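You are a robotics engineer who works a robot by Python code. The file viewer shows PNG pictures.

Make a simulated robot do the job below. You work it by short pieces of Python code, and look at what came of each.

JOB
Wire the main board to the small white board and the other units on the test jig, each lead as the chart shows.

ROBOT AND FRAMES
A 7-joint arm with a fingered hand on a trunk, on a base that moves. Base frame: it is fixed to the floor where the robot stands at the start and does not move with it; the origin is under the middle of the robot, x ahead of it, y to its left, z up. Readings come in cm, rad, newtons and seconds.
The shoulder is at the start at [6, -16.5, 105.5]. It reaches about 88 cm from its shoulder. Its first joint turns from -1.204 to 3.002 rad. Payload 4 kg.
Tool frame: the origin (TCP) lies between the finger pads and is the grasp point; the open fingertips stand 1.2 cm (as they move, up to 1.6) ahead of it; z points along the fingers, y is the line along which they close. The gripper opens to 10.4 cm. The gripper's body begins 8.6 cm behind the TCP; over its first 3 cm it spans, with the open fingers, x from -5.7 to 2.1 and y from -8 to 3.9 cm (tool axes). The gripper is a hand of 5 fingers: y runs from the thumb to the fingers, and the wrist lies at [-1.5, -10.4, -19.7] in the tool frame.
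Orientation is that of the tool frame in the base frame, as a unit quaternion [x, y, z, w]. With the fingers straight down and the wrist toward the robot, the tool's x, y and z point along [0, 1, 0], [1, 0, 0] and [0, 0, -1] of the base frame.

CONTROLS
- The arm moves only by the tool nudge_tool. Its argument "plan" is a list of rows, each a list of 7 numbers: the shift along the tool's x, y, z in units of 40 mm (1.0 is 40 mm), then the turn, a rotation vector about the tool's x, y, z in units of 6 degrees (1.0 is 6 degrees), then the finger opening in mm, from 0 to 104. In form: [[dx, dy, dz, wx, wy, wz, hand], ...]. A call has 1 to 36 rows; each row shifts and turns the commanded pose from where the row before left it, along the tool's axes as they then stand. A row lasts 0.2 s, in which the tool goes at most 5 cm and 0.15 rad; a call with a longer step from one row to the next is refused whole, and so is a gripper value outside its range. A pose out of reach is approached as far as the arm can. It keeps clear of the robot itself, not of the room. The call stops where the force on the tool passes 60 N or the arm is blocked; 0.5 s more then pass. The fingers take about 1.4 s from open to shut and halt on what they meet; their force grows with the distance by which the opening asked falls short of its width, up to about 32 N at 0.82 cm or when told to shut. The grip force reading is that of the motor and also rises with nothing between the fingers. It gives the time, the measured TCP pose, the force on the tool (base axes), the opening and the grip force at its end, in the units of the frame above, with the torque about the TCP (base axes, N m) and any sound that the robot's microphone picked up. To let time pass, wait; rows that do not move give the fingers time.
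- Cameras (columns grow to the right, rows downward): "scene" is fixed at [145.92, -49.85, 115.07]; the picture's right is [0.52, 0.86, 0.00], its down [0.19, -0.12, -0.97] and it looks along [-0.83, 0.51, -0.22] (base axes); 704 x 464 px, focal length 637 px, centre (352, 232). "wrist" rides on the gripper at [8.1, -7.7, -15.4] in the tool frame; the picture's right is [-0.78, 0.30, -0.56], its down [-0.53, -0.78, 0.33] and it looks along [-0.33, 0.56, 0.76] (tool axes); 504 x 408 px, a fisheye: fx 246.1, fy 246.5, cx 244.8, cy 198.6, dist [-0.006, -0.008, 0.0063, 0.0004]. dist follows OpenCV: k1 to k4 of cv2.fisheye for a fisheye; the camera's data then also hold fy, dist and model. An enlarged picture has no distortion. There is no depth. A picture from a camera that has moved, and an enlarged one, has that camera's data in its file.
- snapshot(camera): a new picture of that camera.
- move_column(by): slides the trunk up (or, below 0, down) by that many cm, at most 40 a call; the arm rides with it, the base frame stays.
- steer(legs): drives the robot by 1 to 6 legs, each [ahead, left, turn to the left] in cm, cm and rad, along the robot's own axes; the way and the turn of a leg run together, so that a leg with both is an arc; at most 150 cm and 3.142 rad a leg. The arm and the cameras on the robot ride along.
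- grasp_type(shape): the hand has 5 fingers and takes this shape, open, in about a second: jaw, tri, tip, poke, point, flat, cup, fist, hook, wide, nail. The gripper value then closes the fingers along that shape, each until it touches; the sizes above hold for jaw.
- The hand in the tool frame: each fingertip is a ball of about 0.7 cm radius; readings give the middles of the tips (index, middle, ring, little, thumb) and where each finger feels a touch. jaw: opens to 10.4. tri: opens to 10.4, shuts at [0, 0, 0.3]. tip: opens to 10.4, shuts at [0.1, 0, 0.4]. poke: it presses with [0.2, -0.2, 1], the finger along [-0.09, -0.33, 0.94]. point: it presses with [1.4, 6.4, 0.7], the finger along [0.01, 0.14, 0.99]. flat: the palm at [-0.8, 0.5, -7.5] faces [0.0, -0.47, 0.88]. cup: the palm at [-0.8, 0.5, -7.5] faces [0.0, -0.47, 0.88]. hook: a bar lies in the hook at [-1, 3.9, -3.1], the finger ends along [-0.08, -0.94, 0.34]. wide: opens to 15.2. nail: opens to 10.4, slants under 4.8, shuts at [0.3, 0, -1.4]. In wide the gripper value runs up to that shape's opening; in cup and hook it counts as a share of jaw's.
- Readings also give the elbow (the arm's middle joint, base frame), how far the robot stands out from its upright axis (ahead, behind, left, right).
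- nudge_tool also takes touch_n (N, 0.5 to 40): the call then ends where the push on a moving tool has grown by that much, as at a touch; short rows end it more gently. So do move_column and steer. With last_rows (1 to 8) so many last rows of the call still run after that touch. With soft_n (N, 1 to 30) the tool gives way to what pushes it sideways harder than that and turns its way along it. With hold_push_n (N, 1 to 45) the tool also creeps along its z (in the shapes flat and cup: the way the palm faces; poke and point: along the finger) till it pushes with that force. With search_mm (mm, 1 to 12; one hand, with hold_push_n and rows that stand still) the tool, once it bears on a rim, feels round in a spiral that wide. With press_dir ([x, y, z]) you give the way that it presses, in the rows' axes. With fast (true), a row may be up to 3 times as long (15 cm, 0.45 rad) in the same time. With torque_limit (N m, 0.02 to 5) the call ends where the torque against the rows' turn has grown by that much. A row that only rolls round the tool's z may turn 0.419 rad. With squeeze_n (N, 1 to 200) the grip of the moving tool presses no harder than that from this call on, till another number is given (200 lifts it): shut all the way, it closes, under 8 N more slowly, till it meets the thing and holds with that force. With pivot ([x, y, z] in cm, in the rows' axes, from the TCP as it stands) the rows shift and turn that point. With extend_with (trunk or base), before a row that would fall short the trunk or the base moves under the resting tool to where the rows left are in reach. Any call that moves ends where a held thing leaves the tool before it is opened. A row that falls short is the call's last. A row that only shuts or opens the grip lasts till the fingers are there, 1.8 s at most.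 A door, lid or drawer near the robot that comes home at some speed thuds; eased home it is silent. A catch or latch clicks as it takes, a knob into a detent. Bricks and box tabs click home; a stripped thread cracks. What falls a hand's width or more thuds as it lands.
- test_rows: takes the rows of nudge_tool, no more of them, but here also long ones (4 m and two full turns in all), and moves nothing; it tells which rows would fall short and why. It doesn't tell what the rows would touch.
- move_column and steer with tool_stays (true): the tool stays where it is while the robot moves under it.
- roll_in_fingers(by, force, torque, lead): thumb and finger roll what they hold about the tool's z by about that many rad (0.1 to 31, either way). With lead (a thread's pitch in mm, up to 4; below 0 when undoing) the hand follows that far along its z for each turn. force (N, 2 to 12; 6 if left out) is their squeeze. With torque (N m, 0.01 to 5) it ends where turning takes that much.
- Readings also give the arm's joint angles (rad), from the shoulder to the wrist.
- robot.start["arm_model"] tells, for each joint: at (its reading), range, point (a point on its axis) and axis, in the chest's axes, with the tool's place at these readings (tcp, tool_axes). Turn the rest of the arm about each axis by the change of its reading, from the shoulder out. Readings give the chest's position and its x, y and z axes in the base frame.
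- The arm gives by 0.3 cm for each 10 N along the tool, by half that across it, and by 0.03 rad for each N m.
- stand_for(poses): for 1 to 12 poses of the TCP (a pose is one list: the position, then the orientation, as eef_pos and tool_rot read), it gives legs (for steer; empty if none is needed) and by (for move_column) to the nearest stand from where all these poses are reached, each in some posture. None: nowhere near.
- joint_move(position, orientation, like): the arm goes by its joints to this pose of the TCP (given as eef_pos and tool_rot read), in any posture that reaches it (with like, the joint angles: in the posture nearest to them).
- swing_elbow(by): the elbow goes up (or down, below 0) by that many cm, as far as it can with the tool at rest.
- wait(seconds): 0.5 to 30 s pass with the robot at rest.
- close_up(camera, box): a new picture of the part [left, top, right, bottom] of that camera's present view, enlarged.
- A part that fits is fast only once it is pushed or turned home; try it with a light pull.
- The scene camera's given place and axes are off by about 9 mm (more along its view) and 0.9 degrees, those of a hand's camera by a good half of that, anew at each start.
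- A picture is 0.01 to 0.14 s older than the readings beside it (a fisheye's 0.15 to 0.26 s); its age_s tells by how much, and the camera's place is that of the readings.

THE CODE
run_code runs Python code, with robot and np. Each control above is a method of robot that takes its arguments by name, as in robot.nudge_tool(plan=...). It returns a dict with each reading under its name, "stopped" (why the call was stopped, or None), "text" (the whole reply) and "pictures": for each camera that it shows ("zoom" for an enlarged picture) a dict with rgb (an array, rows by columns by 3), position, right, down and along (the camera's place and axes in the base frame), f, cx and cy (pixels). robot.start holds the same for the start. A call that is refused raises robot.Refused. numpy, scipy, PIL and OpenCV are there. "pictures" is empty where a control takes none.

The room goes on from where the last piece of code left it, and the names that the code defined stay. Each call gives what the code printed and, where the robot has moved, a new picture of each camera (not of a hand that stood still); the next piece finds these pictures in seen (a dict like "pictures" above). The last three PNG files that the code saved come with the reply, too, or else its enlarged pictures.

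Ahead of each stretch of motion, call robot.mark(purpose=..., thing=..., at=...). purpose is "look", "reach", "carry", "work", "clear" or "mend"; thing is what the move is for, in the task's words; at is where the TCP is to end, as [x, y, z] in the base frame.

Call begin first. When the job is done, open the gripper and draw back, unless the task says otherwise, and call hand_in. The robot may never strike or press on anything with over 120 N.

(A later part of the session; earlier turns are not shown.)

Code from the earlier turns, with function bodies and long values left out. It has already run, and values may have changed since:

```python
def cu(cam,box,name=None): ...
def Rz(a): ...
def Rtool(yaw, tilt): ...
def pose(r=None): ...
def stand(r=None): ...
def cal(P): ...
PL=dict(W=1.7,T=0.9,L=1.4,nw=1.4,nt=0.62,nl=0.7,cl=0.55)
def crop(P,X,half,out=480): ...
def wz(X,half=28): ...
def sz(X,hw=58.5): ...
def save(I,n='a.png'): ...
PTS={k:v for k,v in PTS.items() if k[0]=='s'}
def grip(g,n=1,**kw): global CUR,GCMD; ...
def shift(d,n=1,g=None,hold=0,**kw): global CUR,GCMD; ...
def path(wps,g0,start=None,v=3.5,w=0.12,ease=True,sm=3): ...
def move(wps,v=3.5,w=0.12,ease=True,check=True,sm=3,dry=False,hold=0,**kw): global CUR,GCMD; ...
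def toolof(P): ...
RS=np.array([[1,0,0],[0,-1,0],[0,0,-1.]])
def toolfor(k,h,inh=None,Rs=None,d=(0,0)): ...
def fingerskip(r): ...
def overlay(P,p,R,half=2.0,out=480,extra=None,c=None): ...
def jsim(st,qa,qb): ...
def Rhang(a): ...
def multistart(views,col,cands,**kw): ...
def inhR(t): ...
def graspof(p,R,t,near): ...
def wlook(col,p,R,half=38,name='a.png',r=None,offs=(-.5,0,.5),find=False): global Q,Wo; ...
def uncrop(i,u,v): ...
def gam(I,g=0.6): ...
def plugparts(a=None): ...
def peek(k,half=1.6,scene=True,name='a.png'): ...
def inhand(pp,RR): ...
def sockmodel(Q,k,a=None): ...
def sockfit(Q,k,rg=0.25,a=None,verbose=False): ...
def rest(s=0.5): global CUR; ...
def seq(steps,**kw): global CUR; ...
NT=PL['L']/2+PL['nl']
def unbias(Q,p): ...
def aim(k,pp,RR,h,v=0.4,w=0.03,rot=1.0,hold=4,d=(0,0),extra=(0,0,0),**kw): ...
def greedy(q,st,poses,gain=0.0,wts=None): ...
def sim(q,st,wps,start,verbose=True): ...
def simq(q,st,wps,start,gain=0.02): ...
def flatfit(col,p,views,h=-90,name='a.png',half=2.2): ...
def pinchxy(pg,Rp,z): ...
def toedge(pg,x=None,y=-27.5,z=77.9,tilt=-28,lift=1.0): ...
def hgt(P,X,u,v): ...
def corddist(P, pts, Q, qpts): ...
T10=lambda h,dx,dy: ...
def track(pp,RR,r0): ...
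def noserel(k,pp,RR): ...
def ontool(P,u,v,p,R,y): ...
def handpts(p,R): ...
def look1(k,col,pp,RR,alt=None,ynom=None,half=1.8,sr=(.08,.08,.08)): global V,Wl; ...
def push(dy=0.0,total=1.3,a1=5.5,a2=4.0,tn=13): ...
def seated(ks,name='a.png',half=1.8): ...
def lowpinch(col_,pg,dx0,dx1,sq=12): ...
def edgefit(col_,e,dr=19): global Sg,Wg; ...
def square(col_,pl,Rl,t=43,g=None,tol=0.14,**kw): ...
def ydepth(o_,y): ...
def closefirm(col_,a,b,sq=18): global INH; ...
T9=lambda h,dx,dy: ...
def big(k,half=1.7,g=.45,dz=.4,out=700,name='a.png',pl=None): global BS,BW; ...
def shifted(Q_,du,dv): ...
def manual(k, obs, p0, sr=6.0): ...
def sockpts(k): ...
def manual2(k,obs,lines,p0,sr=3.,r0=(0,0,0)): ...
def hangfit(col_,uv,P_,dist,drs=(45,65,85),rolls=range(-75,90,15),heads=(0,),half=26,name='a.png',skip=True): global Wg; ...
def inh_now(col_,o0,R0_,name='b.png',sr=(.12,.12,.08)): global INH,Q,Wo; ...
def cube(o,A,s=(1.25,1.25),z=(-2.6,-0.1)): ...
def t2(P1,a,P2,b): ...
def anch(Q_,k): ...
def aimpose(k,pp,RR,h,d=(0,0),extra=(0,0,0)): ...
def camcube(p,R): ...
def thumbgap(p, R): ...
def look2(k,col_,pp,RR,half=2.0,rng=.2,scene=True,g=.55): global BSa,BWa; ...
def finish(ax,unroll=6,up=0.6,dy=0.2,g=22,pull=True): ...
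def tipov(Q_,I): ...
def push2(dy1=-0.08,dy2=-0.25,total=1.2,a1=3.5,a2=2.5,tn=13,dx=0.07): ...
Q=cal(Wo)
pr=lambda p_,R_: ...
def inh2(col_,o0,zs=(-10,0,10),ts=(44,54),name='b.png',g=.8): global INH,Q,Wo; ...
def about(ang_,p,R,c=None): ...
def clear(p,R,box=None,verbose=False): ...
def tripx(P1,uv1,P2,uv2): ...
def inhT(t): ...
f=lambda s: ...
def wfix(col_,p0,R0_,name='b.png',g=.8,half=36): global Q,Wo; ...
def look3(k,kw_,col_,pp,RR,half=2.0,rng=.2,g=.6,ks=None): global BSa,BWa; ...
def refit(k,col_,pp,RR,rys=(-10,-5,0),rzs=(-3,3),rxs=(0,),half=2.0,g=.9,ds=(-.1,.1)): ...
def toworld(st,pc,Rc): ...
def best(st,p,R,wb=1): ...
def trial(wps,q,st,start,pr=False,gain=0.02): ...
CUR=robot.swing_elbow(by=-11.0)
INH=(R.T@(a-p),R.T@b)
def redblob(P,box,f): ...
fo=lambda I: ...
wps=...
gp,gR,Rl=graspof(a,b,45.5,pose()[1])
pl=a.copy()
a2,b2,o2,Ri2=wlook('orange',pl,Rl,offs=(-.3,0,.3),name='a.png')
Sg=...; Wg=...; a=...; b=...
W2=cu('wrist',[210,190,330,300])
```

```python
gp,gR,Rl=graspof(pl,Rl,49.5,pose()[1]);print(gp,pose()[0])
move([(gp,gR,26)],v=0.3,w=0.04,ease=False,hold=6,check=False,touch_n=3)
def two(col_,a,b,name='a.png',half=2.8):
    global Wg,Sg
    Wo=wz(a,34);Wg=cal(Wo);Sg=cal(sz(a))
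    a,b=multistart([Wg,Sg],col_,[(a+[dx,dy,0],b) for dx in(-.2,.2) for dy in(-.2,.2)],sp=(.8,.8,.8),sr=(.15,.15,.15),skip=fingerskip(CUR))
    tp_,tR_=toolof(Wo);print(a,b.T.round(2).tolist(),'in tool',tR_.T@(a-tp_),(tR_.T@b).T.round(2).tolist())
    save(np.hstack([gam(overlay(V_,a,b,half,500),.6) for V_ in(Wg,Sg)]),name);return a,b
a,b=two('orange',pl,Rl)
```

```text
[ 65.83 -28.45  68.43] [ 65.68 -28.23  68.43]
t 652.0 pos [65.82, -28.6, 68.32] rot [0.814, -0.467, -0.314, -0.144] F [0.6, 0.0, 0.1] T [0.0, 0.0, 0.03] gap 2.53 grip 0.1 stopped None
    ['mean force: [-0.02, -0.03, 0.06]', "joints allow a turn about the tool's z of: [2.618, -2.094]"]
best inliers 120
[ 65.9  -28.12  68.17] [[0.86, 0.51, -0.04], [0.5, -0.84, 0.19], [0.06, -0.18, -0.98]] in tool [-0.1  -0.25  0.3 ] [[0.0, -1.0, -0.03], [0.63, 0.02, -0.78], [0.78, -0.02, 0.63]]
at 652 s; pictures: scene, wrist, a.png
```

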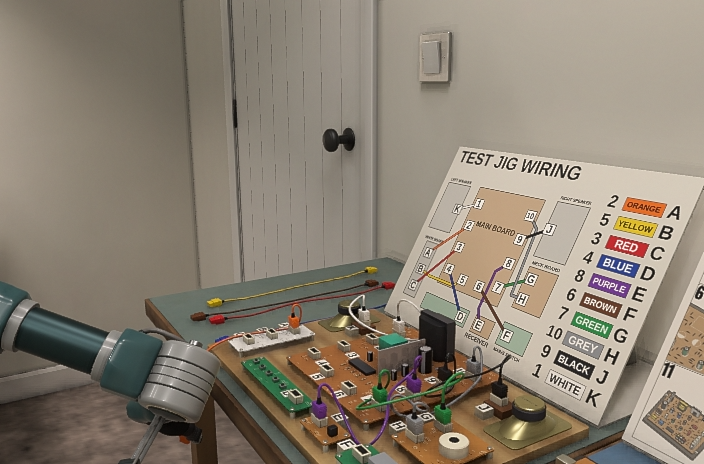

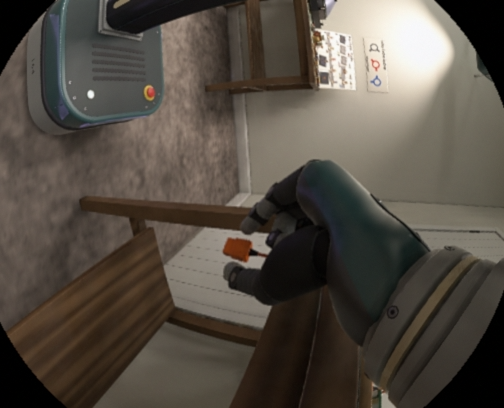

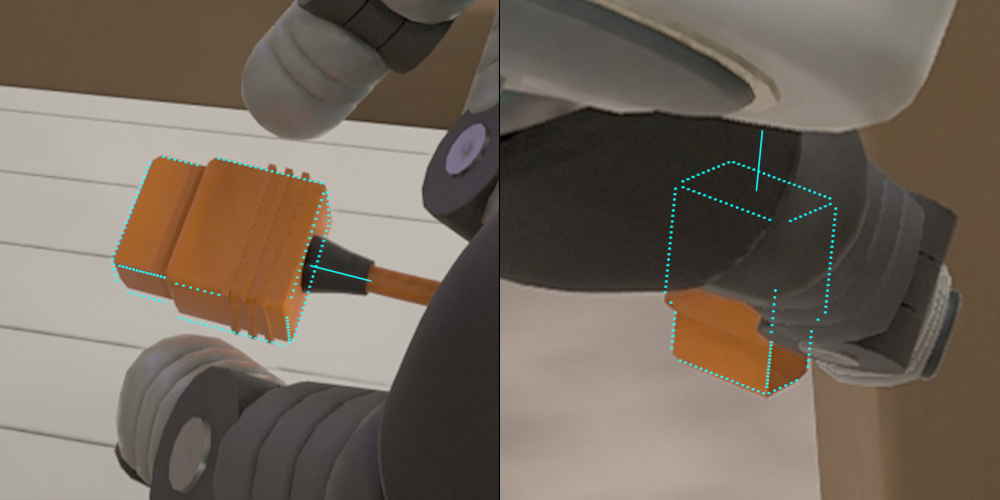

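```python
p,R=pose();shift(R@np.array([-0.15,-0.14,-0.1]),n=1,hold=2)
a,b=closefirm('orange',a,b,sq=10)
```

```text
t 652.7 pos [65.88, -28.54, 68.63] rot [0.814, -0.467, -0.314, -0.144] F [0.5, 0.2, 0.0] T [0.02, -0.01, 0.01] gap 2.53 grip 0.1 stopped None
    ['mean force: [-0.18, -0.35, 0.0]', "joints allow a turn about the tool's z of: [2.618, -2.094]"]
t 654.0 pos [65.87, -28.54, 68.63] rot [0.814, -0.467, -0.314, -0.144] F [-0.3, 0.4, 0.2] T [0.01, -0.01, 0.0] gap 1.04 grip 7.6 stopped None
    ['mean force: [0.07, 0.06, 0.03]', 'touch: [[0.17, 0.76, 0.38], -, -, -, [-0.07, -0.91, 0.29]]', "joints allow a turn about the tool's z of: [2.618, -2.094]"]
t 654.8 pos [65.87, -28.54, 68.63] rot [0.814, -0.467, -0.314, -0.144] F [0.0, 0.5, -0.7] T [0.0, -0.01, 0.03] gap 0.84 grip 10.4 stopped None
    ['mean force: [-0.08, -0.29, 0.17]', 'touch: [[0.11, 0.63, 0.47], -, -, -, [0.0, -0.9, 0.32]]', "joints allow a turn about the tool's z of: [2.618, -2.094]"]
tips [0.16 1.11 0.55] [-0.03 -1.41  0.31]
best inliers 64
[ 65.79 -27.94  68.06] droop 79.8 head 33.1 roll -1.2 in tool [-0.07 -0.15  0.72] axes x [-0.05 -1.   -0.01] z [ 0.77 -0.04  0.64]
at 655 s; pictures: scene, wrist, a.png
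```

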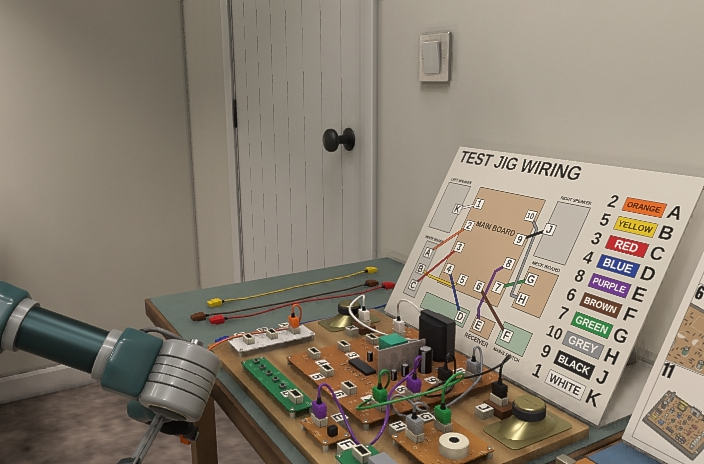

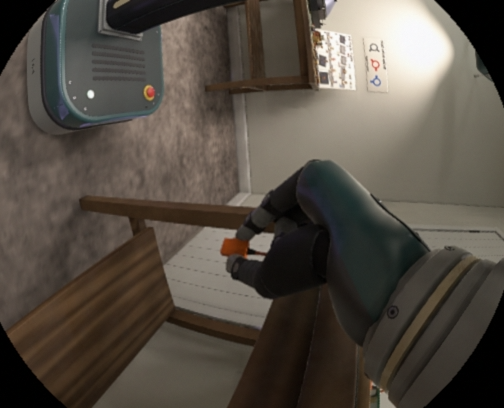

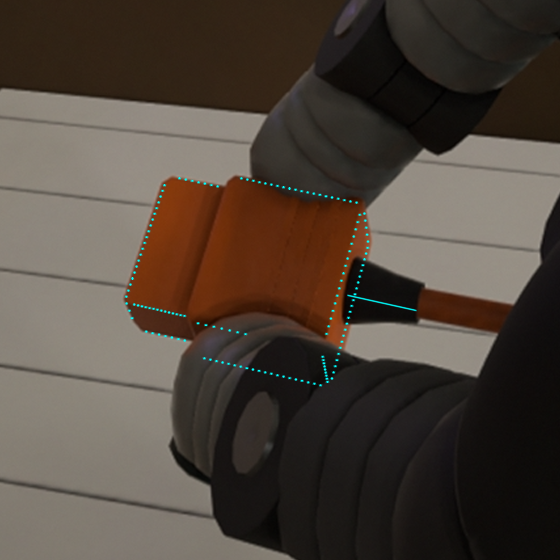

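```python
a1,b1=two('orange',a,b)
a3,b3=inh2('orange',np.array([-0.05,-0.15,0.65]),zs=(-4,4),ts=(50,),name='b.png',g=.5)
t=np.array(CUR['fingertips']);m_=(t[0]+t[4])/2;print('pinch in plug frame',INH[1].T@(m_-INH[0]),INH[1].T@(t[0]-INH[0]),INH[1].T@(t[4]-INH[0]));print(PL,NT)
```

```text
best inliers 78
[ 66.32 -28.17  68.27] [[0.85, 0.53, 0.02], [0.52, -0.84, 0.17], [0.1, -0.13, -0.99]] in tool [ 0.14 -0.47  0.24] [[-0.05, -1.0, -0.05], [0.65, 0.01, -0.76], [0.76, -0.07, 0.64]]
best inliers 57
in hand [-0.15 -0.12  0.89] axis [ 0.85 -0.07  0.53] x [-0.06 -1.   -0.04] tips [0.16 1.11 0.55] [-0.03 -1.41  0.31]
pinch in plug frame [ 0.04  0.5  -0.06] [-1.23  0.46 -0.01] [ 1.3   0.54 -0.12]
{'W': 1.62, 'T': 0.935, 'L': 1.39, 'nw': 1.41, 'nt': 0.66, 'nl': 0.69, 'cl': 0.7, 'bv': 0.06, 'tp': 0.06, 'tl': 0.11, 'tw': 0.05} 1.3849999999999998
at 655 s; pictures: a.png, b.png
```

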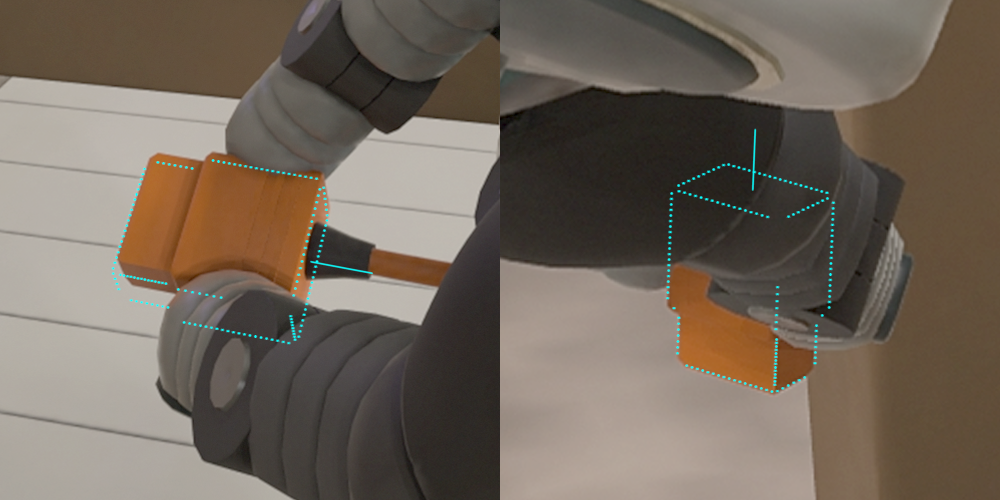

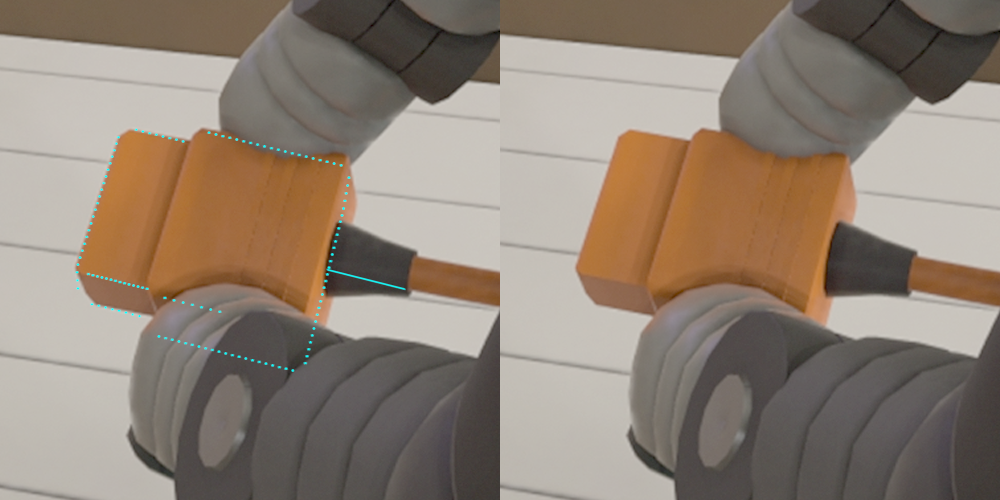

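```python
robot.mark(purpose='mend',thing='orange lead, second plug (deeper grip)',at=[float(x) for x in pose()[0]])
grip(21)
p,R=pose();shift(R@np.array([-0.2,-0.05,0.24]),n=1,hold=4)
a,b,o_,Ri_=wfix('orange',a,b)
a2,b2,o2,Ri2=wlook('orange',a,b,offs=(-.3,0,.3),name='a.png')
print(CUR['fingertips'][0],CUR['fingertips'][4])
```

```text
t 656.3 pos [65.87, -28.54, 68.63] rot [0.814, -0.467, -0.314, -0.144] F [0.0, 0.6, 0.1] T [0.01, 0.02, -0.07] gap 1.98 grip 0.1 stopped None
    ['mean force: [-0.18, -0.19, 0.07]', "joints allow a turn about the tool's z of: [2.618, -2.094]"]
t 657.5 pos [65.82, -28.1, 68.52] rot [0.814, -0.467, -0.314, -0.144] F [0.3, -0.8, 0.1] T [-0.01, -0.01, 0.0] gap 1.98 grip 0.0 stopped None
    ['mean force: [-0.07, 0.0, -0.11]', "joints allow a turn about the tool's z of: [2.618, -2.094]"]
best inliers 82
[ 65.74 -27.95  68.13] in tool [ 0.27 -0.04  0.38] axes [[0.01, -1.0, -0.01], [0.65, 0.01, -0.76], [0.76, 0.0, 0.65]]
best inliers 95
[ 65.4  -27.75  67.98] droop 79.1 head 33.8 roll -3.0 in tool [0.11 0.14 0.73] axes x [-0.03 -1.    0.02] z [ 0.78 -0.01  0.63]
[-0.03, 1.78, 0.32] [-0.05, -1.96, 0.36]
at 658 s; pictures: scene, wrist, b.png, a.png
```

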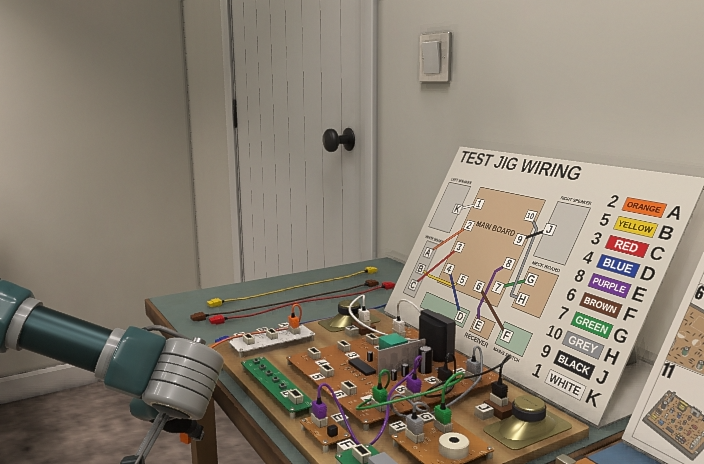

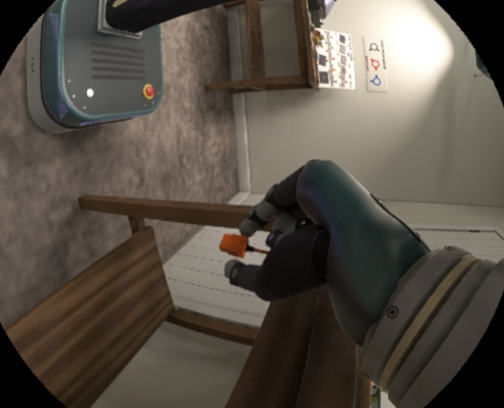

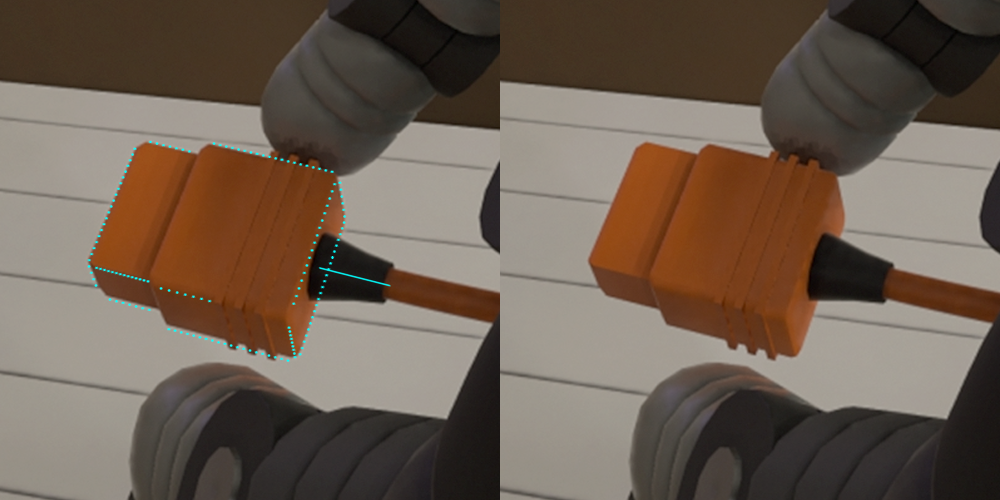

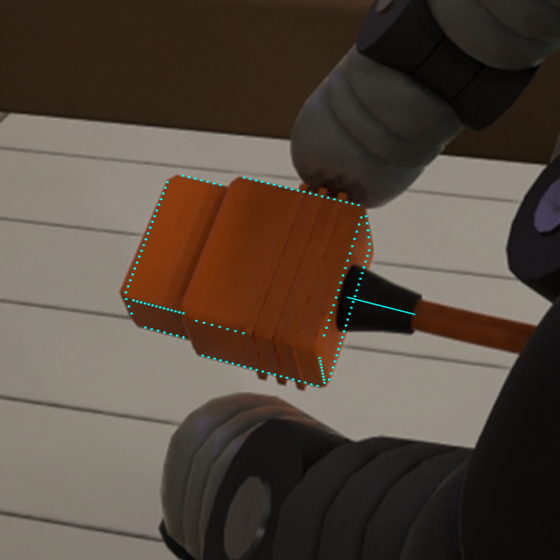

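```python
ag=np.array([65.79,-27.94,68.06]);S0=crop(Sg,ag,2.4,600);S1=crop(cal(sz(ag)),ag,2.4,600)
def om(P):
    I=P['rgb'].astype(float);return (I[...,0]>1.5*I[...,1])&(I[...,0]>110)&(I[...,1]>1.6*I[...,2])
for P in(S0,S1):
    m=om(P);m[:250]=0;v,u=np.nonzero(m);k=v>v.max()-40;print(v.max(),u[v>v.max()-4].mean(),u[(v>v.max()-70)&(v<v.max()-50)].min())
save(np.hstack([gam(S0['rgb'],.7),gam(S1['rgb'],.7)]));print(S0['right'],S0['down'],4.8/600)
d=a2-Q['position'];print(d/np.linalg.norm(d))
```

```text
515 317.175 189
503 311.8918918918919 187
[ 0.51  0.86 -0.01] [ 0.2  -0.12 -0.97] 0.008
[-0.79  0.5  -0.34]
at 658 s; pictures: a.png
```

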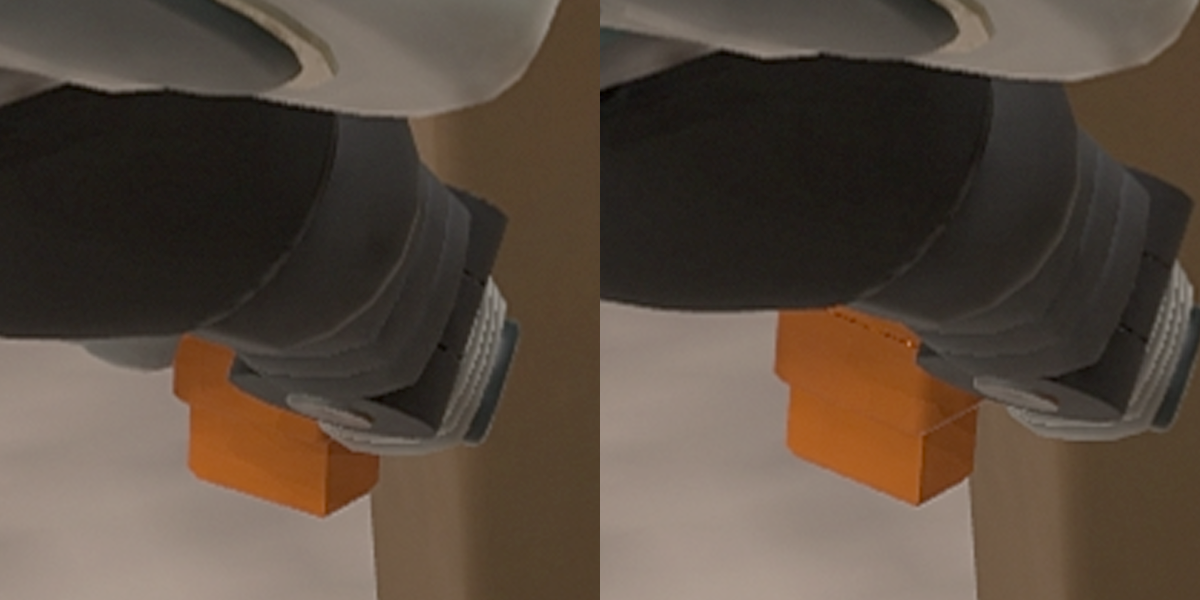

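```python
a,b=closefirm('orange',a,b,sq=10)
t=np.array(CUR['fingertips']);print('pinch in plug frame',INH[1].T@(t[0]-INH[0]),INH[1].T@(t[4]-INH[0]))
```

```text
t 658.6 pos [65.82, -28.11, 68.52] rot [0.814, -0.467, -0.314, -0.144] F [-0.1, -0.3, 0.1] T [-0.03, 0.0, -0.01] gap 1.29 grip 7.0 stopped None
    ['mean force: [-0.16, -0.09, 0.02]', 'touch: [[0.03, 0.88, 0.44], -, -, -, [0.03, -0.8, 0.3]]', "joints allow a turn about the tool's z of: [2.618, -2.094]"]
t 659.6 pos [65.82, -28.1, 68.52] rot [0.814, -0.467, -0.314, -0.144] F [0.0, 0.5, 0.0] T [0.0, 0.01, 0.01] gap 1.14 grip 9.9 stopped None
    ['mean force: [-0.15, -0.29, 0.05]', 'touch: [[0.06, 0.75, 0.38], -, -, -, [-0.02, -0.85, 0.34]]', "joints allow a turn about the tool's z of: [2.618, -2.094]"]
tips [0.02 1.3  0.46] [ 0.   -1.37  0.39]
best inliers 79
[ 65.62 -27.81  68.03] droop 80.8 head 33.5 roll -3.1 in tool [ 0.19 -0.02  0.58] axes x [-0.03 -1.    0.02] z [ 0.76 -0.01  0.66]
pinch in plug frame [-1.31 -0.06 -0.22] [ 1.35  0.06 -0.26]
at 660 s; pictures: scene, wrist, a.png
```

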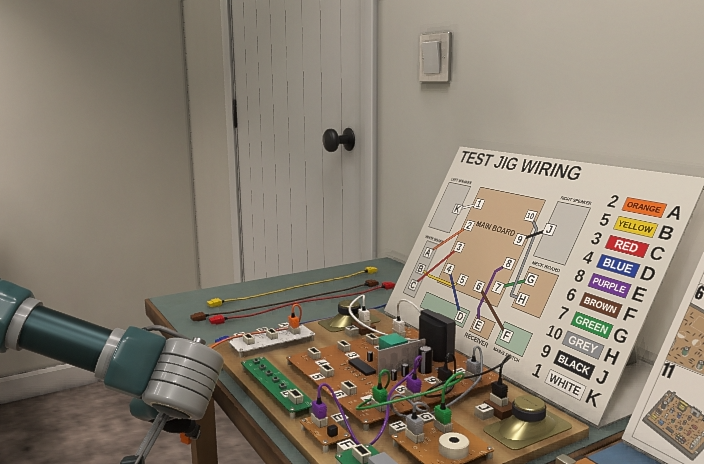

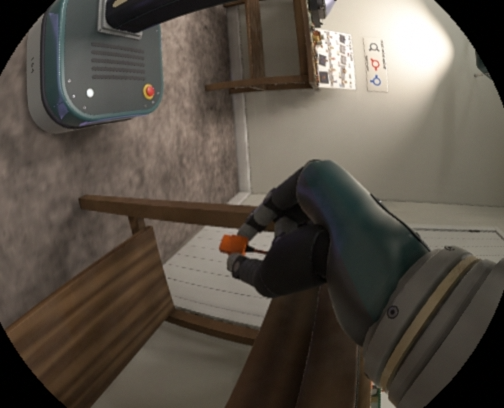

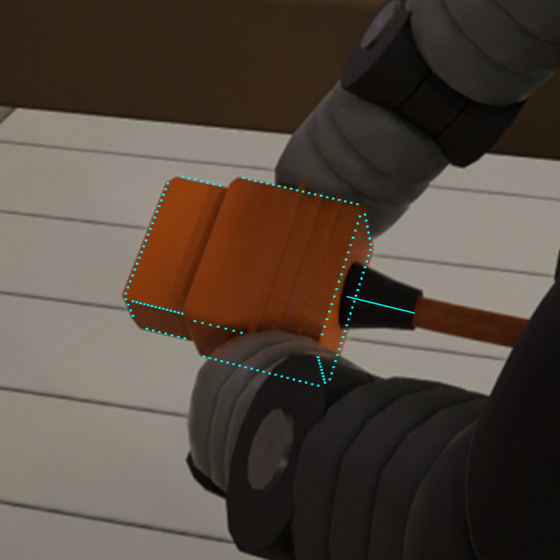

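```python
p,R=pose();pS,RS2=toolfor('2',1.6,d=(0,0));print(pS,clear(pS,RS2))
wps=[(p+[0,-1.5,2],R,0),([65.3,-31,78],Rtool(203,47),0),([64,-29,89],Rtool(190,45),0),([63.5,-19,95],Rtool(180,42),0),([64,-8,97.5],Rtool(180,36),0),([70,-3.5,96.5],Rtool(180,34),0),([76,-3.8,91],Rtool(180,40),0),(pS+[0,0,1.5],RS2,0),(pS,RS2,0)]
trial(wps,CUR['joint angles'],stand(),pose())
print(min(clear(x[0],x[1])[0] for x in path(wps,20,v=1)[2:]))
robot.mark(purpose='carry',thing='orange lead, second plug, to socket 2',at=[float(x) for x in pS])
move(wps,v=2.4,sm=3,hold=3,touch_n=None) if False else move(wps,v=2.4,sm=3,hold=3)
print(CUR['joint angles'],CUR['fingertips'][0],CUR['fingertips'][4])
save(gam(crop(cal(sz(PTS['s3']+[-3,0,2],90)),PTS['s3']+[-3,0,2],10,800)['rgb'],.7),'b.png')
```

```text
[76.58 -4.76 84.53] [(np.float64(5.01), 'idxdip'), (np.float64(5.35), 'thumbip'), (np.float64(5.7), 'cam')]
[ 0.23  0.7   0.13  1.06 -1.48  1.18  0.62] margin 0.39 step 0.17 minq6 1.18
(np.float64(2.82), 'litlow')
t 666.4 pos [76.54, -4.72, 84.37] rot [-0.633, 0.656, 0.291, 0.292] F [0.0, -0.1, -0.9] T [-0.01, 0.0, 0.05] gap 1.32 grip 10.2 stopped None
    ['mean force: [-0.08, -0.09, -0.07]', 'touch: [[0.15, 0.75, 0.38], -, -, -, [0.02, -0.79, 0.37]]', "joints allow a turn about the tool's z of: [2.443, -2.618]"]
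[0.267, 0.574, 0.354, 1.063, -1.721, 1.332, 0.618] [0.02, 1.3, 0.46] [0.0, -1.37, 0.39]
at 666 s; pictures: scene, wrist, b.png
```

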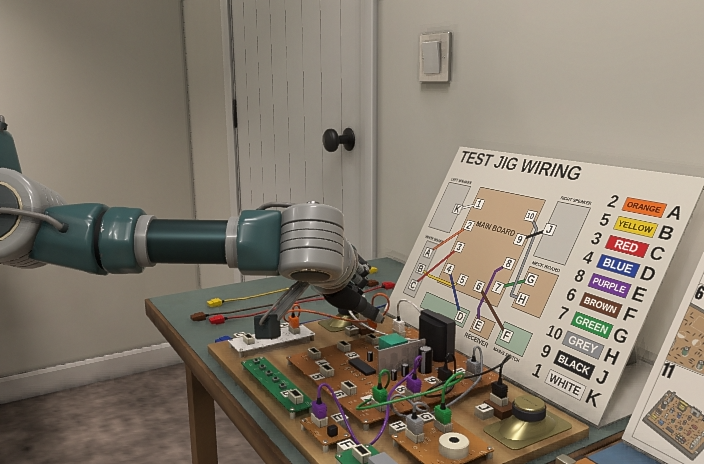

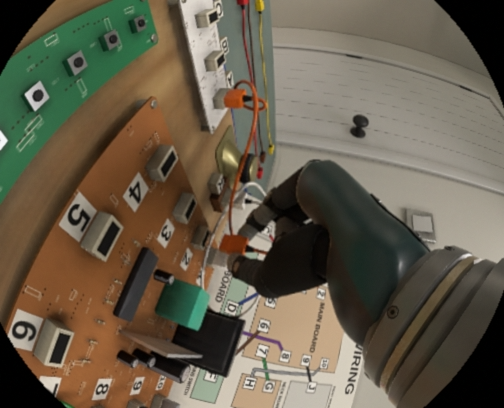

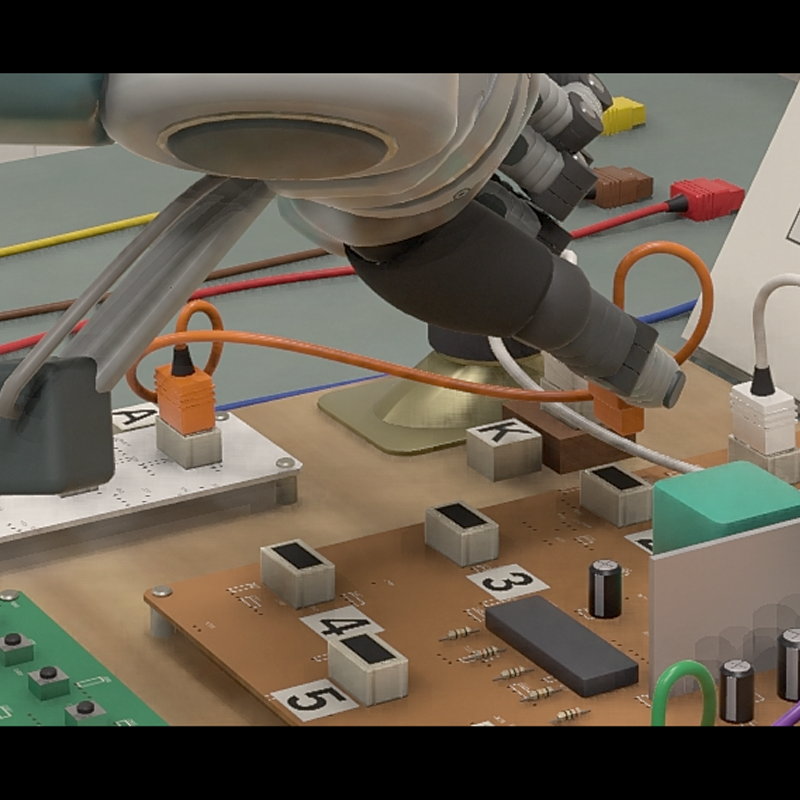

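```python
p,R=pose();pp,RR=p+R@INH[0],R@INH[1]
a,b=look3('2','3','orange',pp,RR,ks='2',half=2.2)
```

```text
wrist anchor [ 0.08 -0.03] [10 10  0 10 10 10 10]
  scene anchor [-0.02 -0.01] [10 10  0 10 10 10 10]
best inliers 117
nose [-0.01  0.07  1.41] [-1.2  0.2 -3.5]
at 666 s; pictures: a.png
```

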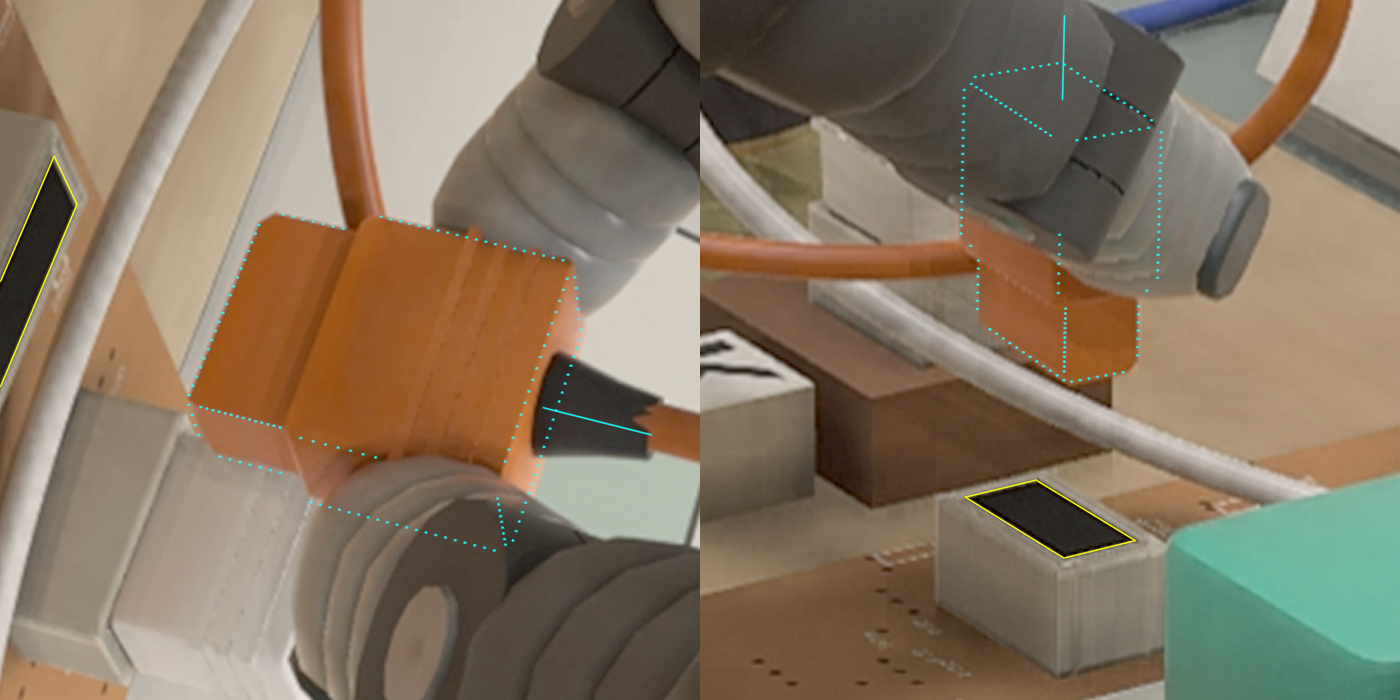

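```python
robot.mark(purpose='work',thing='orange plug into socket 2',at=[76.55,-4.8,82.2])
p,R=pose();INH=(R.T@(a-p),R.T@b)
p1,R1=aimpose('2',a,b,0.25,d=(-0.03,0.0),extra=(0,1,0))
move([(p1,R1,0)],v=0.35,w=0.02,ease=False,check=False,hold=4,touch_n=3.5)
p,R=pose();pp,RR=p+R@INH[0],R@INH[1];print(noserel('2',pp,RR))
a,b=look3('2','3','orange',pp,RR,ks='2',half=2.0)
```

```text
t 668.2 pos [76.65, -4.93, 83.2] rot [0.648, -0.634, -0.31, -0.287] F [0.3, -0.2, -0.1] T [0.02, 0.02, -0.01] gap 1.32 grip 10.1 stopped None
    ['mean force: [0.1, 0.12, -0.08]', 'touch: [[0.06, 0.8, 0.35], -, -, -, [-0.07, -0.87, 0.33]]', "joints allow a turn about the tool's z of: [2.618, -2.618]"]
[ 0.06 -0.1   0.25]
  wrist anchor [ 0.02 -0.01] [10 10  0 10 10 10 10]
  scene anchor [-0.02 -0.  ] [10 10  0 10 10  4  8]
best inliers 123
nose [-0.01  0.02  0.18] [-2.8 -0.1  1.2]
at 668 s; pictures: scene, wrist, a.png
```

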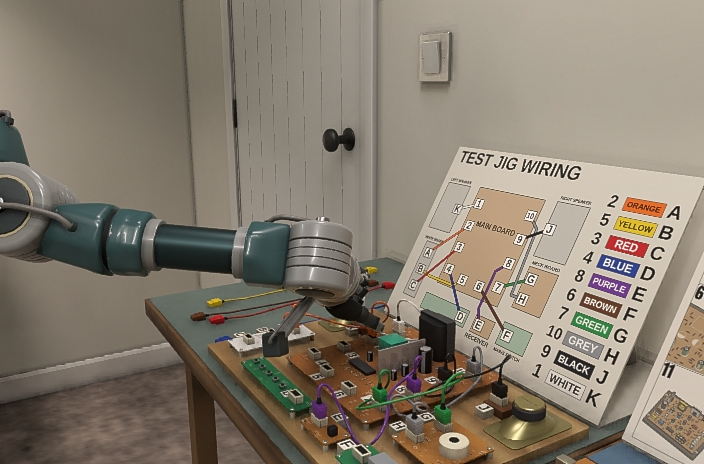

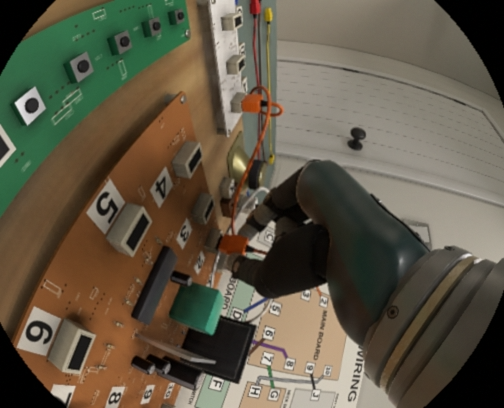

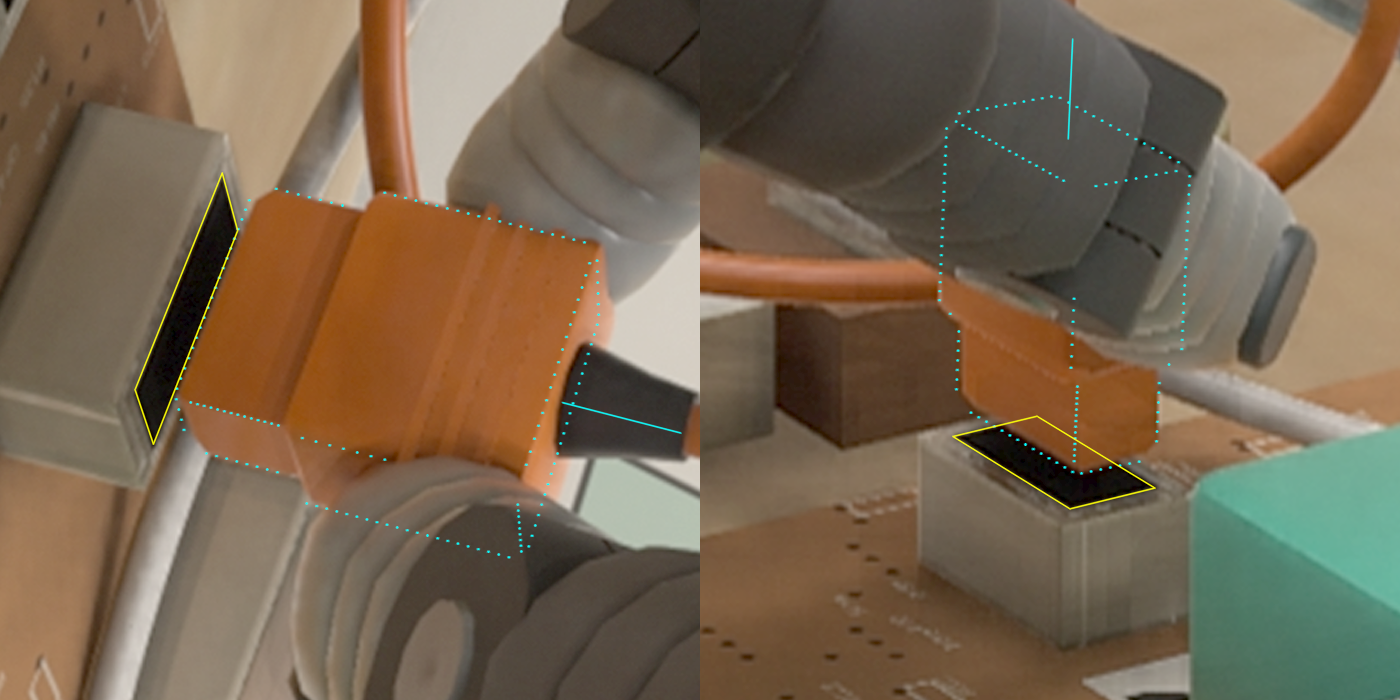

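```python
p,R=pose();INH=(R.T@(a-p),R.T@b)
seq([([-0.01,-0.01,-0.12],np.array([1.2,0.5,-0.5]),1),([0,0,-0.55],None,5),([0,0,0],None,2)],touch_n=3.5)
if CUR['stopped']:rest()
p,R=pose();pp,RR=p+R@INH[0],R@INH[1];print(noserel('2',pp,RR),CUR['fingertips'][0],CUR['fingertips'][4],camcube(p,R).min(0))
peek('2',half=2.0)
```

```text
t 670.1 pos [76.74, -4.77, 82.76] rot [0.641, -0.634, -0.318, -0.294] F [-0.3, -0.8, 1.5] T [0.04, 0.02, 0.0] gap 1.35 grip 10.0 stopped stopped in row 7: the force on the tool changed by as much as was asked; the commanded pose now lies on the row's line, as far along as the tool got
    ['touch: [[0.11, 0.84, 0.38], -, -, -, [0.03, -0.69, 0.31]]', "joints allow a turn about the tool's z of: [2.269, -2.443]", "stopped in row 7: the force on the tool changed by as much as was asked; the commanded pose now lies on the row's line, as far along as the tool got"]
t 670.6 pos [76.74, -4.77, 82.76] rot [0.641, -0.634, -0.318, -0.294] F [-0.7, -0.6, 2.3] T [0.0, 0.04, -0.01] gap 1.35 grip 10.1 stopped None
    ['mean force: [-0.42, -0.01, 1.57]', 'touch: [[0.01, 0.87, 0.4], -, -, -, [-0.02, -0.68, 0.32]]']
[ 0.07  0.23 -0.25] [0.02, 1.3, 0.46] [0.0, -1.37, 0.39] [ 83.72 -24.2   84.55]
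at 671 s; pictures: scene, wrist, a.png
```

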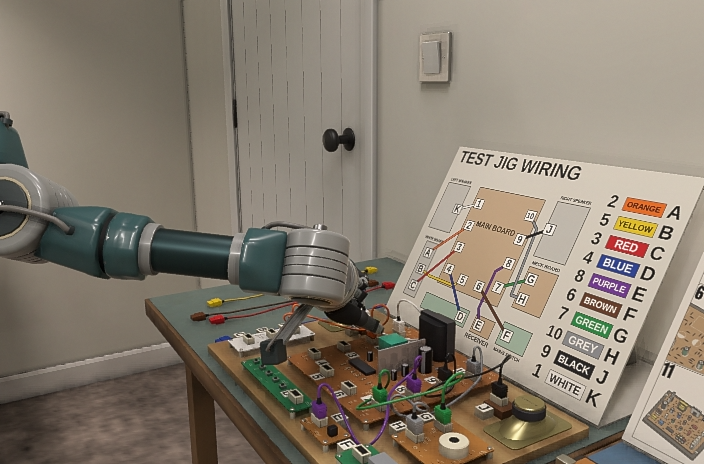

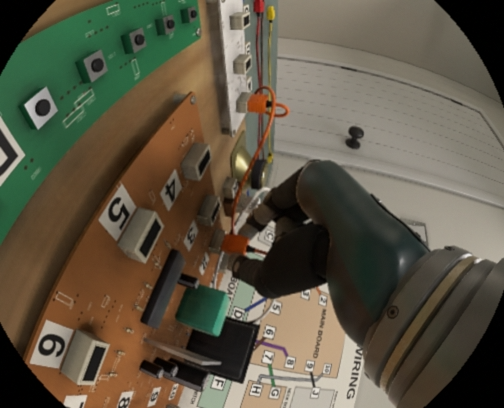

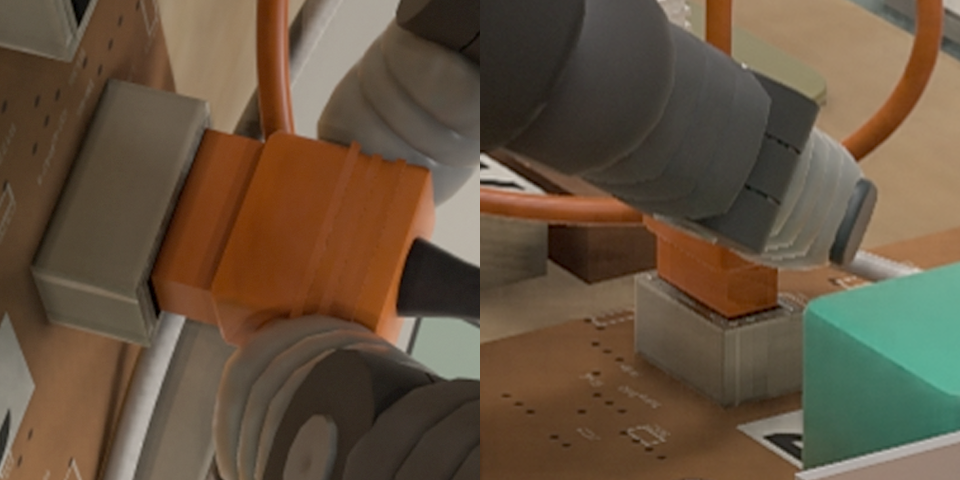

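```python
a,b=look3('2','3','orange',pp-[0.03,0.1,-0.15],RR,ks='3',half=1.8)
a,b=refit('2','orange',a,RS if b[0,0]>0 else RS@Rz(np.pi),rys=(-5,0,5),rzs=(-3,3),rxs=(-8,0,8),half=1.8)
```

```text
wrist anchor [ 0.07 -0.01] [10 10  0 10 10 10 10]
  scene anchor [ 0. -0.] [10 10  0 10 10 10 10]
best inliers 106
nose [-0.03 -0.05 -0.03] [-2.   1.2  1.8]
best inliers 108
nose [-0.04 -0.   -0.02] [5.4 3.4 1.8]
at 671 s; pictures: a.png
```

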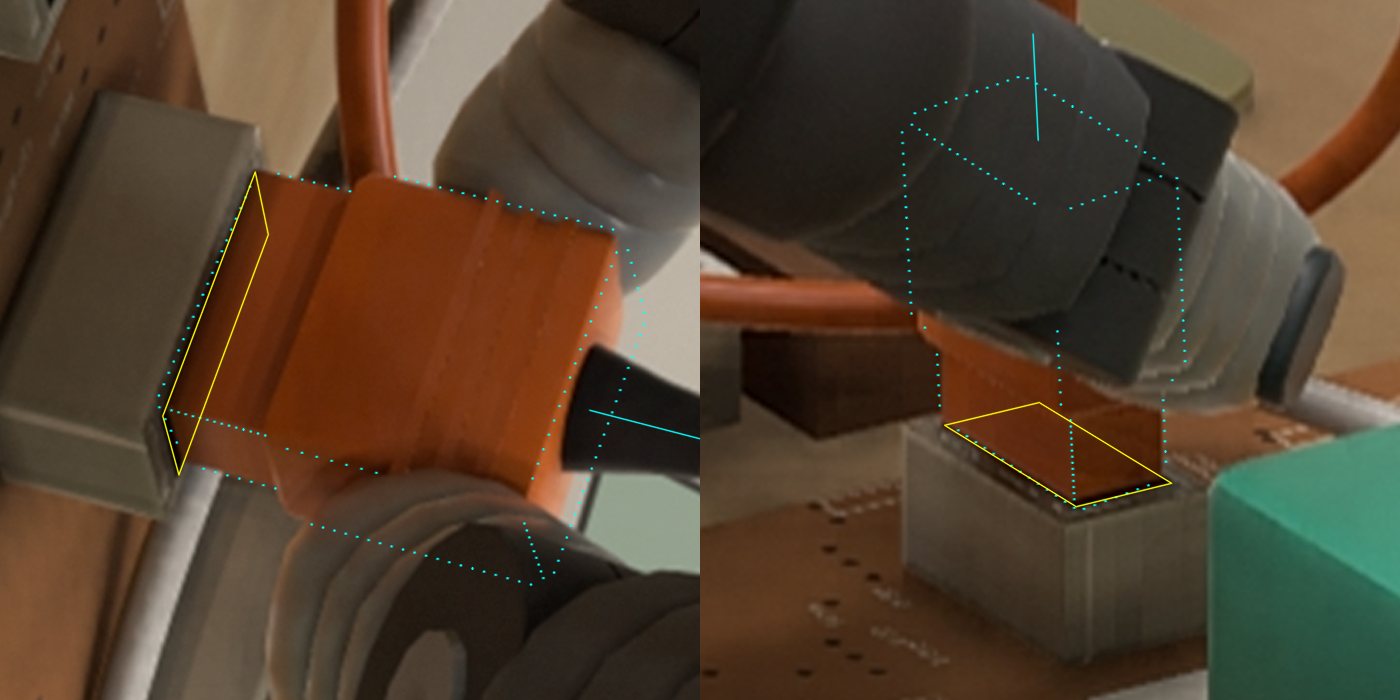

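```python
grip(0,squeeze_n=12)
ax=push2(dy1=-0.12,dy2=-0.22,total=1.15,a1=3.5,a2=1.5)
print([l for l in CUR['text'].split('\n') if 'heard' in l],camcube(*pose()).min(0))
peek('2',half=2.2)
```

```text
t 670.9 pos [76.75, -4.77, 82.77] rot [0.641, -0.634, -0.318, -0.294] F [-0.4, 0.8, 1.2] T [-0.01, 0.02, 0.0] gap 1.35 grip 11.9 stopped None
    ['mean force: [-1.05, -0.68, 1.67]', 'touch: [[0.07, 0.89, 0.41], -, -, -, [0.04, -0.65, 0.25]]', "joints allow a turn about the tool's z of: [2.269, -2.443]"]
t 673.5 pos [76.76, -4.95, 82.06] rot [-0.614, 0.656, 0.343, 0.276] F [-1.7, 0.5, 9.2] T [0.0, -0.01, 0.01] gap 1.35 grip 11.5 stopped None
    ['mean force: [-0.97, 1.02, 8.57]', 'touch: [[0.13, 0.92, 0.33], -, -, -, [-0.05, -0.76, 0.25]]', "joints allow a turn about the tool's z of: [2.269, -2.618]", 'heard: snap']
tips [0.02 1.3  0.46] [-0.09 -1.12  0.25]
['heard: snap'] [ 83.41 -24.71  83.04]
at 674 s; pictures: scene, wrist, a.png
```

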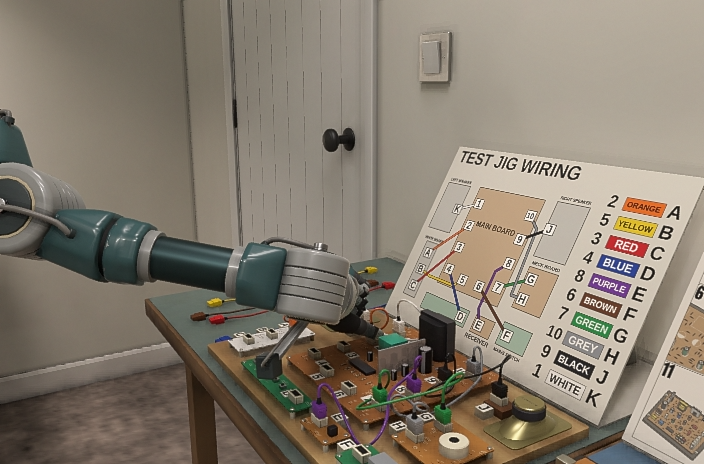

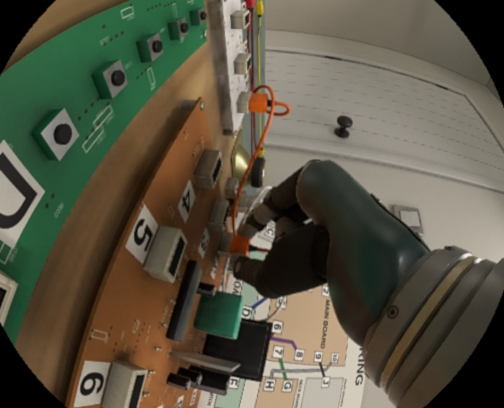

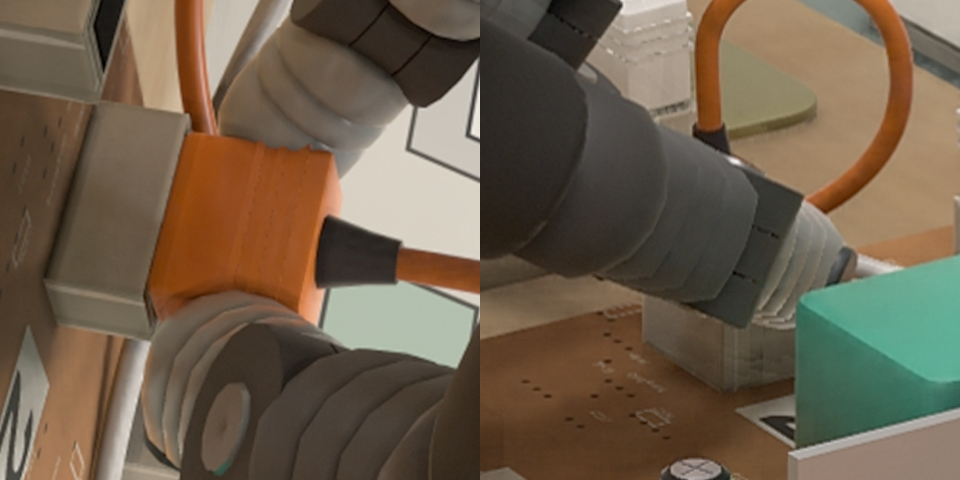

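```python
finish(ax,unroll=4,up=0.6,dy=0.2,g=20)
py=np.array([45.1,-15.9,78.43]);Sy=cal(sz(py))
ay,by_=flatfit('yellow',py,[Sy])
p,R=pose();Rp=Rtool(180,-37)
hov=pinchxy(ay,Rp,81.3)
wps=[(p-R[:,2]*2.2+[0,0,1.3],R,22),([76,-12,91],Rtool(180,40),22),([62,-18,95],Rtool(180,8),22),([48,-17,89],Rtool(180,-28),22),(hov+[0,0,2],Rp,22),(hov,Rp,22)]
qe=trial(wps,CUR['joint angles'],stand(),pose(),pr=True)
```

```text
t 675.0 pos [76.71, -4.83, 82.26] rot [-0.635, 0.637, 0.325, 0.291] F [0.6, 1.3, 3.2] T [0.02, 0.0, -0.01] gap 1.36 grip 11.6 stopped None
    ['mean force: [1.1, 0.64, 2.61]', 'touch: [[0.13, 0.87, 0.29], -, -, -, [0.11, -0.66, 0.29]]', "joints allow a turn about the tool's z of: [2.269, -2.443]"]
t 675.9 pos [76.7, -4.74, 82.39] rot [-0.636, 0.637, 0.325, 0.289] F [0.4, 1.5, -0.7] T [0.02, -0.04, 0.01] gap 1.36 grip 11.9 stopped None
    ['mean force: [0.29, 1.74, -0.53]', 'touch: [[0.04, 0.91, 0.32], -, -, -, [0.15, -0.71, 0.36]]', "joints allow a turn about the tool's z of: [2.269, -2.443]"]
pull [0.29, 1.74, -0.53]
t 677.2 pos [76.75, -4.92, 82.38] rot [-0.636, 0.637, 0.325, 0.289] F [-0.2, -0.3, -0.1] T [0.0, 0.01, 0.01] gap 1.81 grip 0.0 stopped None
    ['mean force: [-0.02, 0.79, -0.33]', "joints allow a turn about the tool's z of: [2.269, -2.443]"]
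best inliers 110
yellow [ 44.97 -15.85  78.43] droop 1.5 head 3.1 roll -0.9
[ 0.72  0.36 -0.71  0.85 -1.65  1.75  2.02] margin 0.21 step 0.18 minq6 1.36
[[ 0.27  0.58  0.35  0.96 -1.63  1.36  0.48]
 [ 0.05  0.7   0.37  1.41 -1.63  1.41  0.93]
 [ 0.03  0.81  0.21  1.7  -1.67  1.51  1.47]
 [ 0.25  0.82 -0.1   1.76 -1.65  1.65  1.9 ]
 [ 0.5   0.65 -0.42  1.52 -1.66  1.77  2.13]
 [ 0.66  0.43 -0.64  1.06 -1.66  1.78  2.11]]
at 677 s; pictures: scene, wrist, a.png
```

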